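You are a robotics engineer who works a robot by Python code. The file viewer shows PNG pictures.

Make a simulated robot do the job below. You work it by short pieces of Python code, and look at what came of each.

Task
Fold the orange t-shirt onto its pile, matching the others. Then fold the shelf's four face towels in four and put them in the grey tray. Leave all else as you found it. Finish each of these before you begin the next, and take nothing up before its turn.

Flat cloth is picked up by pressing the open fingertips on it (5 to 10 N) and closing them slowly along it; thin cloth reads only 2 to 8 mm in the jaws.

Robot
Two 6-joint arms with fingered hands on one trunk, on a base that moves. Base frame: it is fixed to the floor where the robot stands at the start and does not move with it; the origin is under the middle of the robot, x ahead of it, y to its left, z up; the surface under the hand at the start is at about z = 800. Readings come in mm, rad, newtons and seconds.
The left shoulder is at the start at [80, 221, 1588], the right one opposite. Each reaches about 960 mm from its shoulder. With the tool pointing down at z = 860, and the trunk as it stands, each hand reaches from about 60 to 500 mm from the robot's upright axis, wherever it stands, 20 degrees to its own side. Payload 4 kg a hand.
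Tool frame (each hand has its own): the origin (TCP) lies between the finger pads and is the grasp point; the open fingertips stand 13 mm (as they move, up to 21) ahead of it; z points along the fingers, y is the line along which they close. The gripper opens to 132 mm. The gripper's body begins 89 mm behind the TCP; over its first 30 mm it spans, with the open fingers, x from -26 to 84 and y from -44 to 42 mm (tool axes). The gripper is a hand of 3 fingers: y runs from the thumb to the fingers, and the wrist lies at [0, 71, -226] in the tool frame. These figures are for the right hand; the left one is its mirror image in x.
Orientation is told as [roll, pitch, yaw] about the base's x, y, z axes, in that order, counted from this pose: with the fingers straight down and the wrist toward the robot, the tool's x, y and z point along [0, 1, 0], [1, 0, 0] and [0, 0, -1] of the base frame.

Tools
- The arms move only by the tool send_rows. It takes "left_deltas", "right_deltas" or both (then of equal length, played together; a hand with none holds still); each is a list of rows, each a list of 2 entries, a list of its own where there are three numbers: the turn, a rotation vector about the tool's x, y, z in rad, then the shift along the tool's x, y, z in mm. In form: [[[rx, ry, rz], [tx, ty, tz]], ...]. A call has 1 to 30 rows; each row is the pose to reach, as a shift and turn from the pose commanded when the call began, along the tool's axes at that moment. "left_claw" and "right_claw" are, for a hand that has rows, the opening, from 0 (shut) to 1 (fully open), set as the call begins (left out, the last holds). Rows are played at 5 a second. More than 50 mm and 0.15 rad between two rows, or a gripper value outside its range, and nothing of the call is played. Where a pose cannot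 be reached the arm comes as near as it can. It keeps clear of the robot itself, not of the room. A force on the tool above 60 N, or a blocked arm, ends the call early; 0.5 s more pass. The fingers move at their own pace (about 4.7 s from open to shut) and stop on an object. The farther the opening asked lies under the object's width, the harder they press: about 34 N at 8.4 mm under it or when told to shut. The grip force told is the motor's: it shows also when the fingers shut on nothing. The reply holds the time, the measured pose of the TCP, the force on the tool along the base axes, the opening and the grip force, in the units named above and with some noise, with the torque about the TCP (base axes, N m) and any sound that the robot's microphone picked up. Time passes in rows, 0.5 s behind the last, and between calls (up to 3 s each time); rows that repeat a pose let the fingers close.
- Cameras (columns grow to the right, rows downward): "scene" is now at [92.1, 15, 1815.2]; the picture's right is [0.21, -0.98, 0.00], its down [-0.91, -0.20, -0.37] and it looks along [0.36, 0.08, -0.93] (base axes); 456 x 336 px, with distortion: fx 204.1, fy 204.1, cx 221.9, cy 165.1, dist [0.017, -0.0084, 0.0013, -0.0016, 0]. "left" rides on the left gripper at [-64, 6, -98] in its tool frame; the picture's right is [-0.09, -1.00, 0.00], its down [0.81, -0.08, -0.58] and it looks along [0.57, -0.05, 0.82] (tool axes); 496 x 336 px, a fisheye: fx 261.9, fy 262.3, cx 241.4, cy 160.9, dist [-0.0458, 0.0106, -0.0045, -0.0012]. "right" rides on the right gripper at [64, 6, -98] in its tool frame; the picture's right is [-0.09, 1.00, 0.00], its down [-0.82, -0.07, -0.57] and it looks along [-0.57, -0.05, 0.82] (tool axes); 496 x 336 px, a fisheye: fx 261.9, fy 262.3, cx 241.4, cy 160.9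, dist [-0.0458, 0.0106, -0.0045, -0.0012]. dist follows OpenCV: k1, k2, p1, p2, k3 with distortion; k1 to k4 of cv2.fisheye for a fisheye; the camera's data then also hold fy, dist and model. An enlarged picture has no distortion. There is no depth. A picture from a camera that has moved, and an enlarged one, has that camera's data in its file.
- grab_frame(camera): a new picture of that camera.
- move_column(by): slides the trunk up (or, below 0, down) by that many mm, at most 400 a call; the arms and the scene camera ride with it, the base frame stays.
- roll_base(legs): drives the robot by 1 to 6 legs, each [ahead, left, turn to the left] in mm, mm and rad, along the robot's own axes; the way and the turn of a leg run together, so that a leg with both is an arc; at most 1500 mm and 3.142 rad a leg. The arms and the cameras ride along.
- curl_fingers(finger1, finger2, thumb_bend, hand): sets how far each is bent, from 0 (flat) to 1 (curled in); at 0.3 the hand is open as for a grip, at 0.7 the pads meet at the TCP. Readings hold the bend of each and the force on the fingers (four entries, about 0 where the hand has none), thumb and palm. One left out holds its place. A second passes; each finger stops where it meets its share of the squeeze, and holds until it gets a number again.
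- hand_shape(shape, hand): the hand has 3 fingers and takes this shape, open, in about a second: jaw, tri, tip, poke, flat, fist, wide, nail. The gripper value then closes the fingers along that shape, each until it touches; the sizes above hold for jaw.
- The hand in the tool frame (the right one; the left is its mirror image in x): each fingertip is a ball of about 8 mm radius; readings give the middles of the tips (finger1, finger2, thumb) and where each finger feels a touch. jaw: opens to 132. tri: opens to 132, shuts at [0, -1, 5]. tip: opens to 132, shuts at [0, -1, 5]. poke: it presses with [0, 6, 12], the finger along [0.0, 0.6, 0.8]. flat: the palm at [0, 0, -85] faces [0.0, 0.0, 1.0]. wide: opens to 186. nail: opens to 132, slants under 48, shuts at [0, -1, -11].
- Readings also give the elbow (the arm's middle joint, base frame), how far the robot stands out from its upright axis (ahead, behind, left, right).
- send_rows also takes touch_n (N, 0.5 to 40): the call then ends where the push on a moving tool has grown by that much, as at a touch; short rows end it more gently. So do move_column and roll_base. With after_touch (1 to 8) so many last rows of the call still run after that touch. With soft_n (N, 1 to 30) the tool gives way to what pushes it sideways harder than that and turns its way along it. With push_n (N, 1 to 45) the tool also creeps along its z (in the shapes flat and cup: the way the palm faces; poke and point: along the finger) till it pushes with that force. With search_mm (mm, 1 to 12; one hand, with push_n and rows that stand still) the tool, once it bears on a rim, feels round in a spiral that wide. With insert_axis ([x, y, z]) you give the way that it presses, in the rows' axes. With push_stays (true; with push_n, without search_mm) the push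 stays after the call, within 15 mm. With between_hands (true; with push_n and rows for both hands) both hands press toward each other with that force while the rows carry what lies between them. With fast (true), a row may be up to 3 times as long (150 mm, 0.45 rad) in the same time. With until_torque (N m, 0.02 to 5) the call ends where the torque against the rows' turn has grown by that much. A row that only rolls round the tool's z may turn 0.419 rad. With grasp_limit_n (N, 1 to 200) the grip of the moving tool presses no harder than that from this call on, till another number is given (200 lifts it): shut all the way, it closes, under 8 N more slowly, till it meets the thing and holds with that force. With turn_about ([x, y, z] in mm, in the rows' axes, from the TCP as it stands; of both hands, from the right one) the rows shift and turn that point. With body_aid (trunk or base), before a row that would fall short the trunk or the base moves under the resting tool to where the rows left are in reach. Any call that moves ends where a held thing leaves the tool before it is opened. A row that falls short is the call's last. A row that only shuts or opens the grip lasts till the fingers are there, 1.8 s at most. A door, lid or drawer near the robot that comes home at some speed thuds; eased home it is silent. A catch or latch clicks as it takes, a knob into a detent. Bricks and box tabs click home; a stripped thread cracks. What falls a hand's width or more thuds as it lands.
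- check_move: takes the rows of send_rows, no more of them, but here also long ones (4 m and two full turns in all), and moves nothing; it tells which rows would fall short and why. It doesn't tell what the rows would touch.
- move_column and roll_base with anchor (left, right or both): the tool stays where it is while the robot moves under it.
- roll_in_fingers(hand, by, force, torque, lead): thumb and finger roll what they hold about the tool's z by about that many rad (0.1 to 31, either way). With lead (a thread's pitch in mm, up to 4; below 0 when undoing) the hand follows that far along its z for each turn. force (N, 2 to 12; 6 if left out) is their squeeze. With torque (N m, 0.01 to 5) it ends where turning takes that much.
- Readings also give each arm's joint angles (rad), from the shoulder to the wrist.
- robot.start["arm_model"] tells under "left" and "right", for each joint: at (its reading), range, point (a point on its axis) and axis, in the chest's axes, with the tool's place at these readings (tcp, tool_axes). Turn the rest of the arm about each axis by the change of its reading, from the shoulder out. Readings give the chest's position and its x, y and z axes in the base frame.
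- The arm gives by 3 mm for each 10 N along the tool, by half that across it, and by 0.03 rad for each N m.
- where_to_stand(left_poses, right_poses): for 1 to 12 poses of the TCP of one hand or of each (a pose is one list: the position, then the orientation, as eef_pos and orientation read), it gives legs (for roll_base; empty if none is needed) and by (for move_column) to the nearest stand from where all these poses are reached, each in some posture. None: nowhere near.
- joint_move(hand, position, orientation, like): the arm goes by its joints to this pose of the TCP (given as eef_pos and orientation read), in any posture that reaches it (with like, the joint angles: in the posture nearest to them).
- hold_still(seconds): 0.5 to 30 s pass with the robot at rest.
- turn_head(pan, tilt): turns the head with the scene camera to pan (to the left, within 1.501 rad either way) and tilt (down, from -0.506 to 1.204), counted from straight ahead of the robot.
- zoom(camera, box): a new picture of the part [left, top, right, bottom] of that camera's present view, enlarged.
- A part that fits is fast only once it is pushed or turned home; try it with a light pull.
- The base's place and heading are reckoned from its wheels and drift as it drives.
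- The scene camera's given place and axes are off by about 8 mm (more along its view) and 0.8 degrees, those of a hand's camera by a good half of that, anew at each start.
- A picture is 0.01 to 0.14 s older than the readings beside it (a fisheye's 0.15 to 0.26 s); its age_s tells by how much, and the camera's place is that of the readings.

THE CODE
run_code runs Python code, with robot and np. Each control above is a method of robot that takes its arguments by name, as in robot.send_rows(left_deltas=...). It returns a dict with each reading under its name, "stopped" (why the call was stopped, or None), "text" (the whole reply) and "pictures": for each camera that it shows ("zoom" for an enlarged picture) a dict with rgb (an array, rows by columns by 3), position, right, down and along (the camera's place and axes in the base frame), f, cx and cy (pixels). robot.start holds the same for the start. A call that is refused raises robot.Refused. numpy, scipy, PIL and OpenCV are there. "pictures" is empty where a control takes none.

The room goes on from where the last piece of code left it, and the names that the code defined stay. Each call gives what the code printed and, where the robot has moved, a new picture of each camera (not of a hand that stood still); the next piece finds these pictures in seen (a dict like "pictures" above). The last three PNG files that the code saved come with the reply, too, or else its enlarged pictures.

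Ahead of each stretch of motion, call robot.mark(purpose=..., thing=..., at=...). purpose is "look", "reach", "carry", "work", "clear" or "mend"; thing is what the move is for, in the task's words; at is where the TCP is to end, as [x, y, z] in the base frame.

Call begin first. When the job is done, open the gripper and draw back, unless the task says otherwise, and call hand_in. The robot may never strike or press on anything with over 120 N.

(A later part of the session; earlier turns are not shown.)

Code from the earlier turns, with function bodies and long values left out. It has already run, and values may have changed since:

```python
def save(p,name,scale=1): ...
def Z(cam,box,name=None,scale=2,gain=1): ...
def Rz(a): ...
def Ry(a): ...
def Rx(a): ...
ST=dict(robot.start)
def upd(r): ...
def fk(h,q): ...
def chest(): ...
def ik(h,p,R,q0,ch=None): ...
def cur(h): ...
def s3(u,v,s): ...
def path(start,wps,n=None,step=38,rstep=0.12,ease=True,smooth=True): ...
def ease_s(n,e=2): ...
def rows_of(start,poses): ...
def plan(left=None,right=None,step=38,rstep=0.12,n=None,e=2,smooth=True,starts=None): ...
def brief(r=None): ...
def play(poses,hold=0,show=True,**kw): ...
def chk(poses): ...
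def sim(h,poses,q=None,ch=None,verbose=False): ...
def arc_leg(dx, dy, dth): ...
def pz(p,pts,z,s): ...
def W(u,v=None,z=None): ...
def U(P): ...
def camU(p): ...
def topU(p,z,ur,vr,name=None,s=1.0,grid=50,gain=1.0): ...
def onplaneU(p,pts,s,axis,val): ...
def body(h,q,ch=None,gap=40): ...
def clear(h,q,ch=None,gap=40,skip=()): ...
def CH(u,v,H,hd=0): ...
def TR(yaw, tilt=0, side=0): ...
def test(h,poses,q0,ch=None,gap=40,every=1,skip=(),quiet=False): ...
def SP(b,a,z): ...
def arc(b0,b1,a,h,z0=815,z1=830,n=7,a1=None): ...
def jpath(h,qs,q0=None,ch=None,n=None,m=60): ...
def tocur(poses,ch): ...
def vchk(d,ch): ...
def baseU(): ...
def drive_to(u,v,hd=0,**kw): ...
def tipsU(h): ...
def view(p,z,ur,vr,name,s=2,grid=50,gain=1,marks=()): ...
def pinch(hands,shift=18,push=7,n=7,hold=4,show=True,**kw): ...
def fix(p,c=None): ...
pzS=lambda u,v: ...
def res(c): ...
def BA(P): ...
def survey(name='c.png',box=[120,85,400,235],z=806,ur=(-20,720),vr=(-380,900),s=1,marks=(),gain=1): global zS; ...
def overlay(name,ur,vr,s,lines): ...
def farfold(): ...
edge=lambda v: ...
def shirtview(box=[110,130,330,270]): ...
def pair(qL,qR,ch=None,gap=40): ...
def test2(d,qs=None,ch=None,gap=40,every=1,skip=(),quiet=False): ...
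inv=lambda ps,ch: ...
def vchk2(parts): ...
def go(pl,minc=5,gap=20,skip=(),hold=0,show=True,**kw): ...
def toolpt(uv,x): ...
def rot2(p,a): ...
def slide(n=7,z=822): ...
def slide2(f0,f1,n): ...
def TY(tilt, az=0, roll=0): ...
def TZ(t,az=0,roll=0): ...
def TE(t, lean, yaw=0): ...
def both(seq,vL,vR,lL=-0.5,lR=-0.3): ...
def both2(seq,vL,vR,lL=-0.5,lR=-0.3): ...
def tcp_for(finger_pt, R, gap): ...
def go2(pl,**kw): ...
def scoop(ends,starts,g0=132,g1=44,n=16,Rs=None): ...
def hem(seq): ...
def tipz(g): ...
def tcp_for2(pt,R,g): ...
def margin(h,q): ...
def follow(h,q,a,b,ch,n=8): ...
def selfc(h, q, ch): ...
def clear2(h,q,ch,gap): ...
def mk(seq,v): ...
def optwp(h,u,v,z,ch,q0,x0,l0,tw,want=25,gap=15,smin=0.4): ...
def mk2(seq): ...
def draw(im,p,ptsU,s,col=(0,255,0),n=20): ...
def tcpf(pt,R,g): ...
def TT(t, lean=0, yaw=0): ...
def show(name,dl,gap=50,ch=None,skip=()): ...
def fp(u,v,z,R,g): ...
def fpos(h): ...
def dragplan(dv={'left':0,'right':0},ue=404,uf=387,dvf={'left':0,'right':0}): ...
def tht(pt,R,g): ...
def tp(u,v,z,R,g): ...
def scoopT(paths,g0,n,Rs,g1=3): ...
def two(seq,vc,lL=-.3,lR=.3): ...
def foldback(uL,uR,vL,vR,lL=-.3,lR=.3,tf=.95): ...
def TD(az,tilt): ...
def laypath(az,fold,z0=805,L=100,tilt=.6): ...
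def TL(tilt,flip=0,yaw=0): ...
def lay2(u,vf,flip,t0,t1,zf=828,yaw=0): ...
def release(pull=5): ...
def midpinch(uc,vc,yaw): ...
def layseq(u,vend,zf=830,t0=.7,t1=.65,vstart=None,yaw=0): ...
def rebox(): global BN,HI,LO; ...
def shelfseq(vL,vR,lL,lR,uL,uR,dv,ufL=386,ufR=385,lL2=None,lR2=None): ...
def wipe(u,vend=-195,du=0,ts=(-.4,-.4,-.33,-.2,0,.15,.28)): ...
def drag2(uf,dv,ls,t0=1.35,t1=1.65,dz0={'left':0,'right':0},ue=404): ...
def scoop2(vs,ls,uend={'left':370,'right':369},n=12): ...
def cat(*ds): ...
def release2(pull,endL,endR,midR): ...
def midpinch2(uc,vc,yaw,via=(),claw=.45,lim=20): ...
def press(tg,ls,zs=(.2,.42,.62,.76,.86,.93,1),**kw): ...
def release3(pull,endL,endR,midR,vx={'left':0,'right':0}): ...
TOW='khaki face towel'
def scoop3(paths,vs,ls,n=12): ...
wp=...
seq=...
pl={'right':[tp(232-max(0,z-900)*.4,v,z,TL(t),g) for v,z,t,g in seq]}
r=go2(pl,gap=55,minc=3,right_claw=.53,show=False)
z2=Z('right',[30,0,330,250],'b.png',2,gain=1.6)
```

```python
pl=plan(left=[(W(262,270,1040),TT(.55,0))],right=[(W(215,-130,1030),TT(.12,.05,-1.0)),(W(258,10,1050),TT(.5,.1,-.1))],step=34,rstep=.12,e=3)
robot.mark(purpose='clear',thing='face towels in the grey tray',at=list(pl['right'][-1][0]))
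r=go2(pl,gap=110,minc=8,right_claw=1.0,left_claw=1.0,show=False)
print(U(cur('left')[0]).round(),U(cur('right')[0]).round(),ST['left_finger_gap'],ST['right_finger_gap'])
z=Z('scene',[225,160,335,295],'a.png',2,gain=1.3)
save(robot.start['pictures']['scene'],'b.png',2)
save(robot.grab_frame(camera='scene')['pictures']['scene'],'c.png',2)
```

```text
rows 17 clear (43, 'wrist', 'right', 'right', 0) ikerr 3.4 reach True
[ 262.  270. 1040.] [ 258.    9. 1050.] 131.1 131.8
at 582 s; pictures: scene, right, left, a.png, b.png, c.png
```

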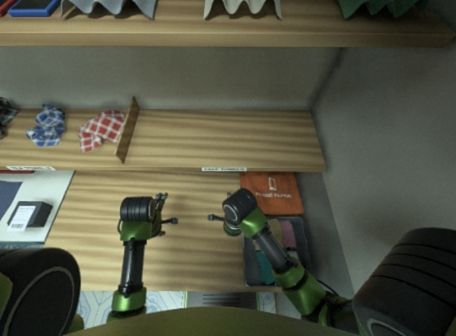

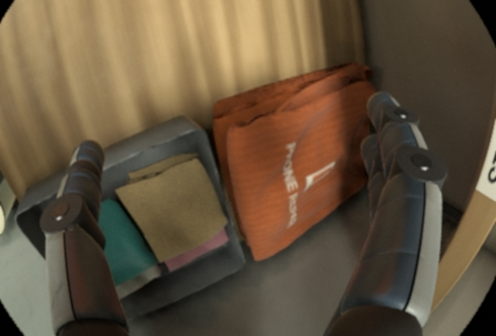

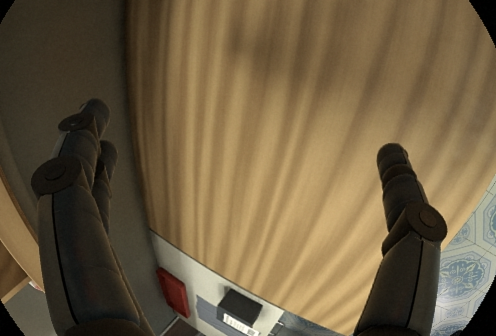

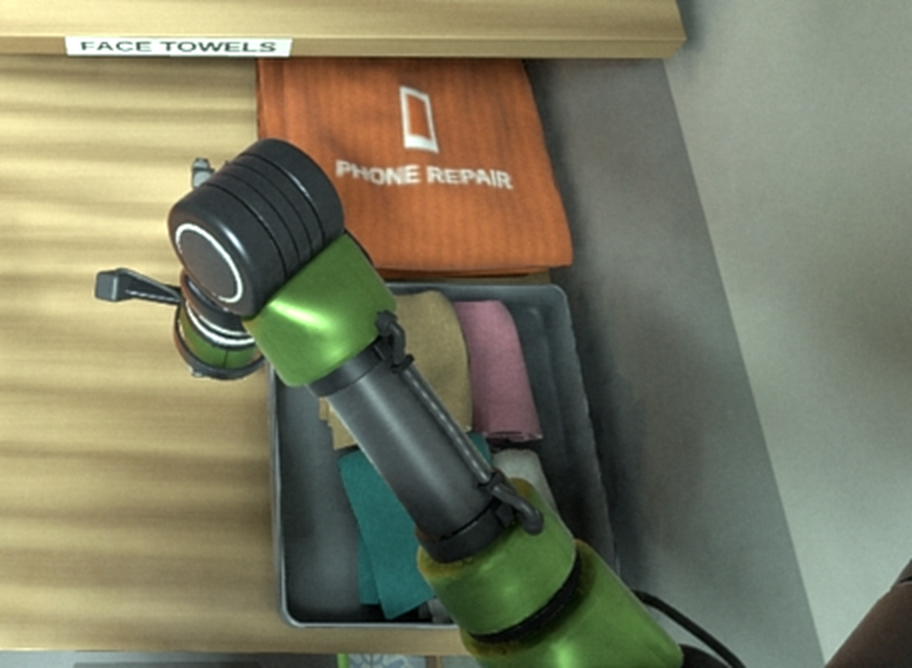

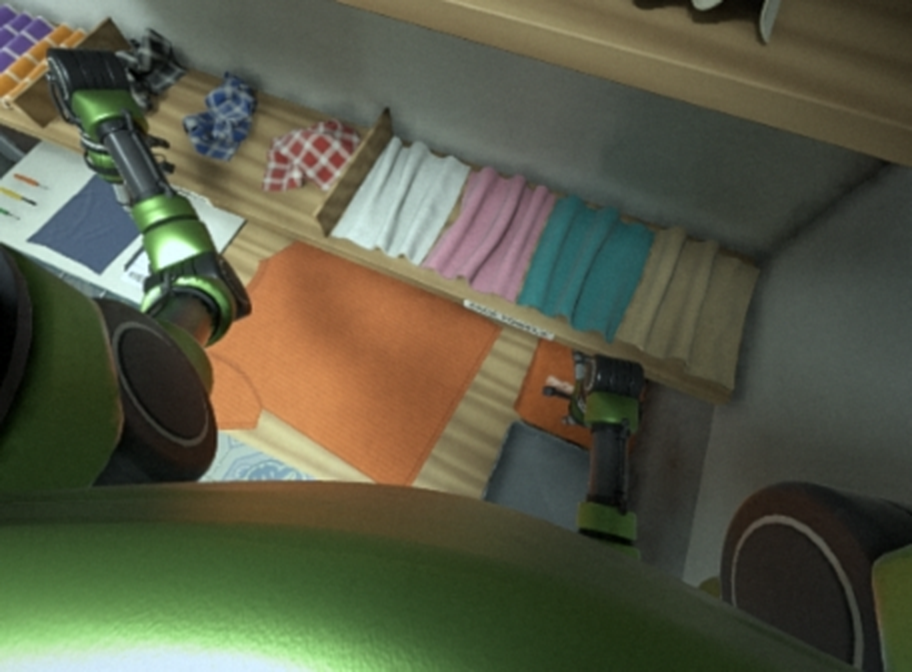

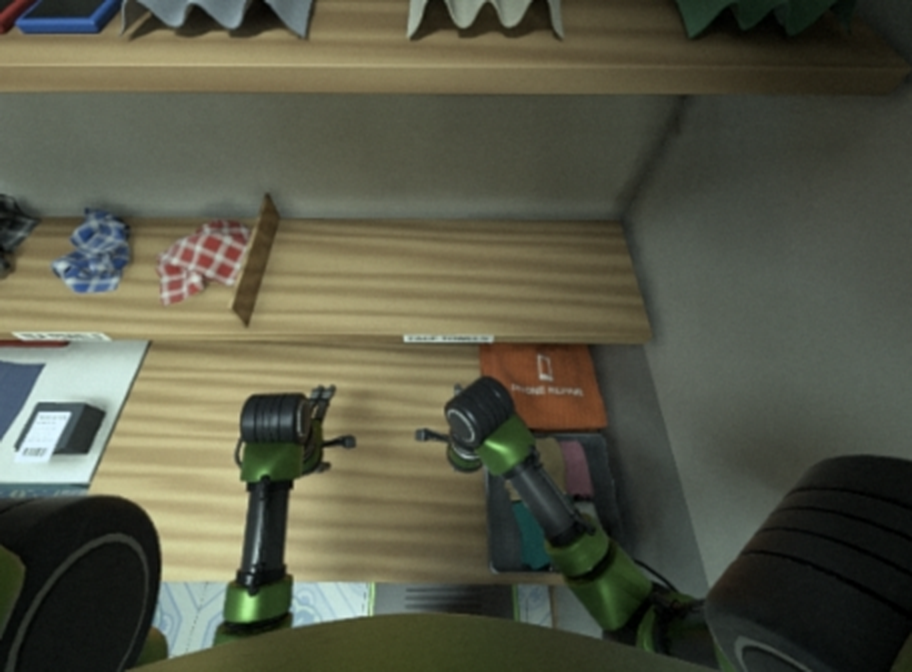

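```python
z=Z('right',[20,90,260,320],'a.png',2,gain=1.5)
z=Z('right',[190,40,410,280],'b.png',2,gain=1.5)
z=Z('scene',[250,215,310,260],'c.png',2,gain=1.5)
```

```text
at 582 s; pictures: a.png, b.png, c.png
```

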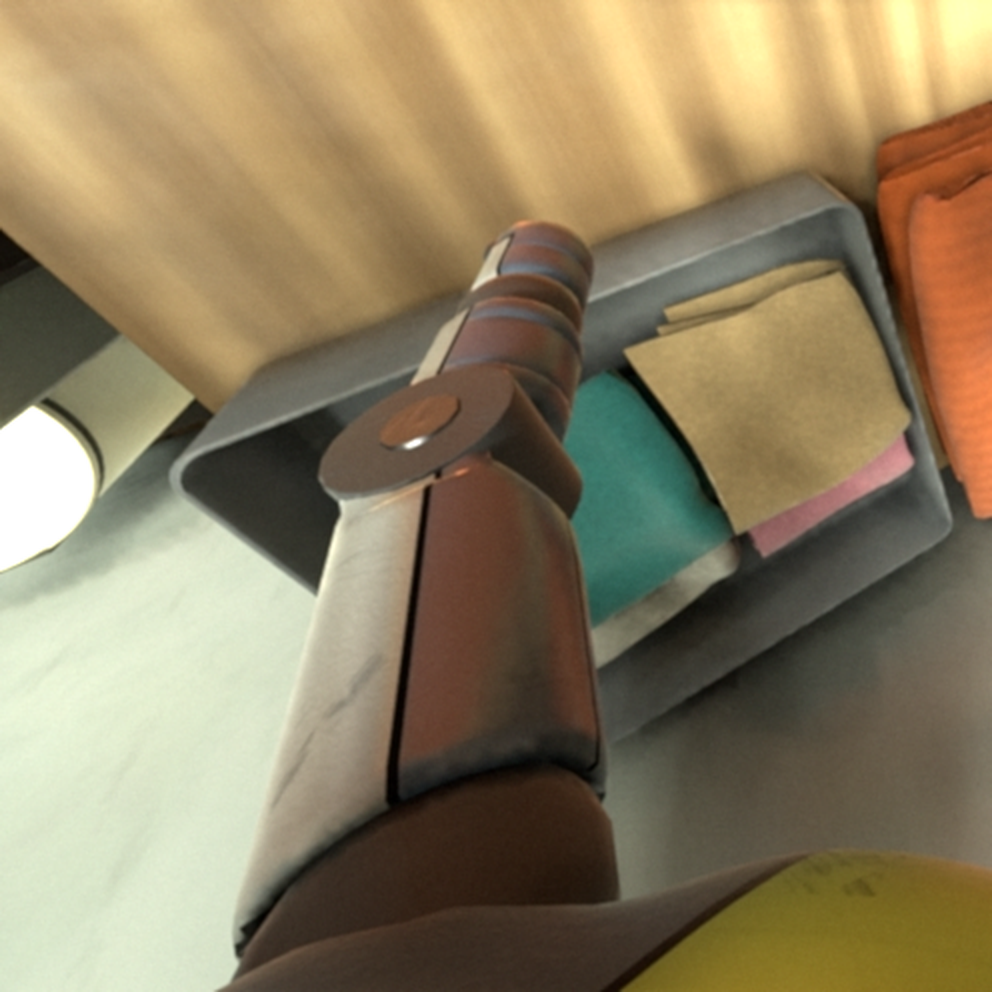

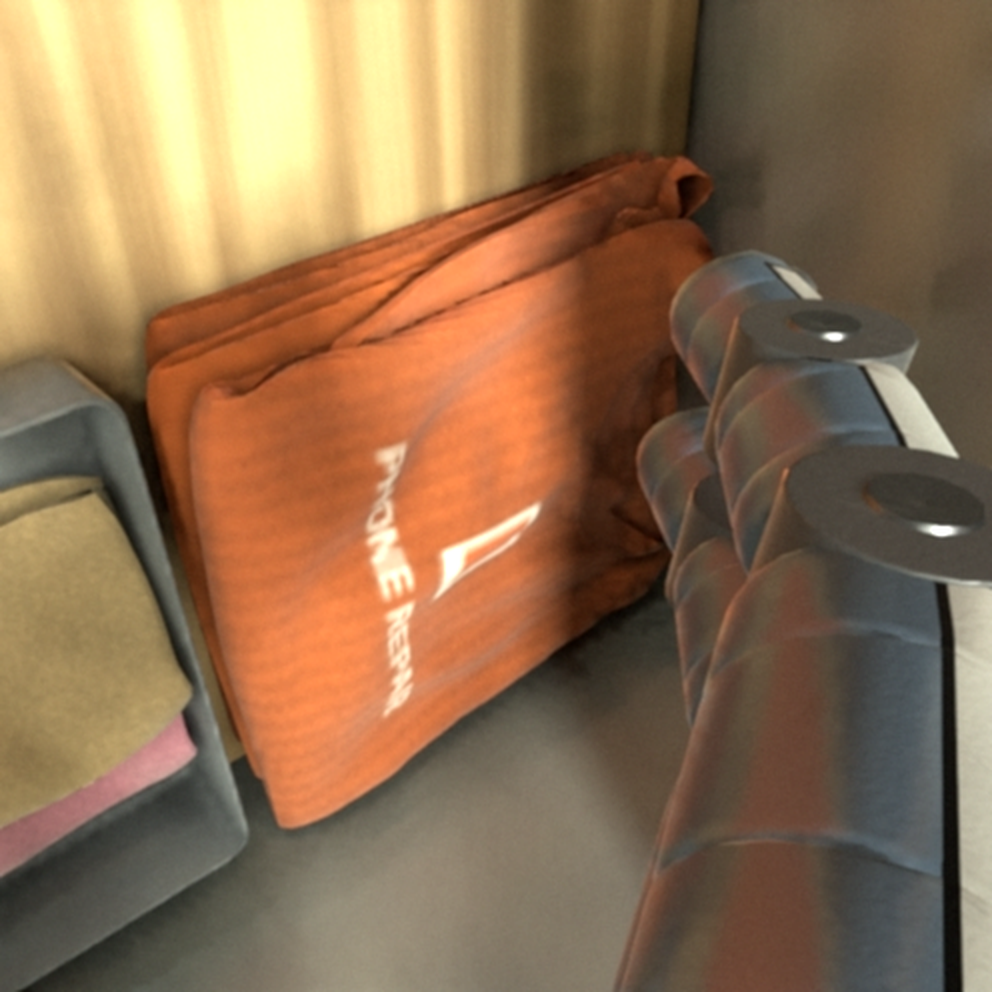

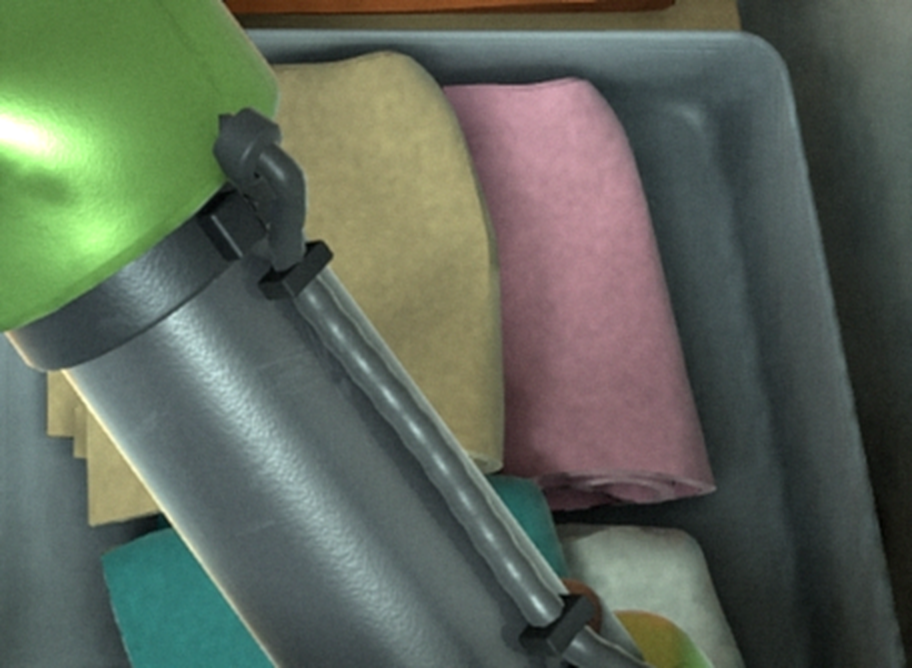

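Request:
hand_in()

```text
Handed in.
```

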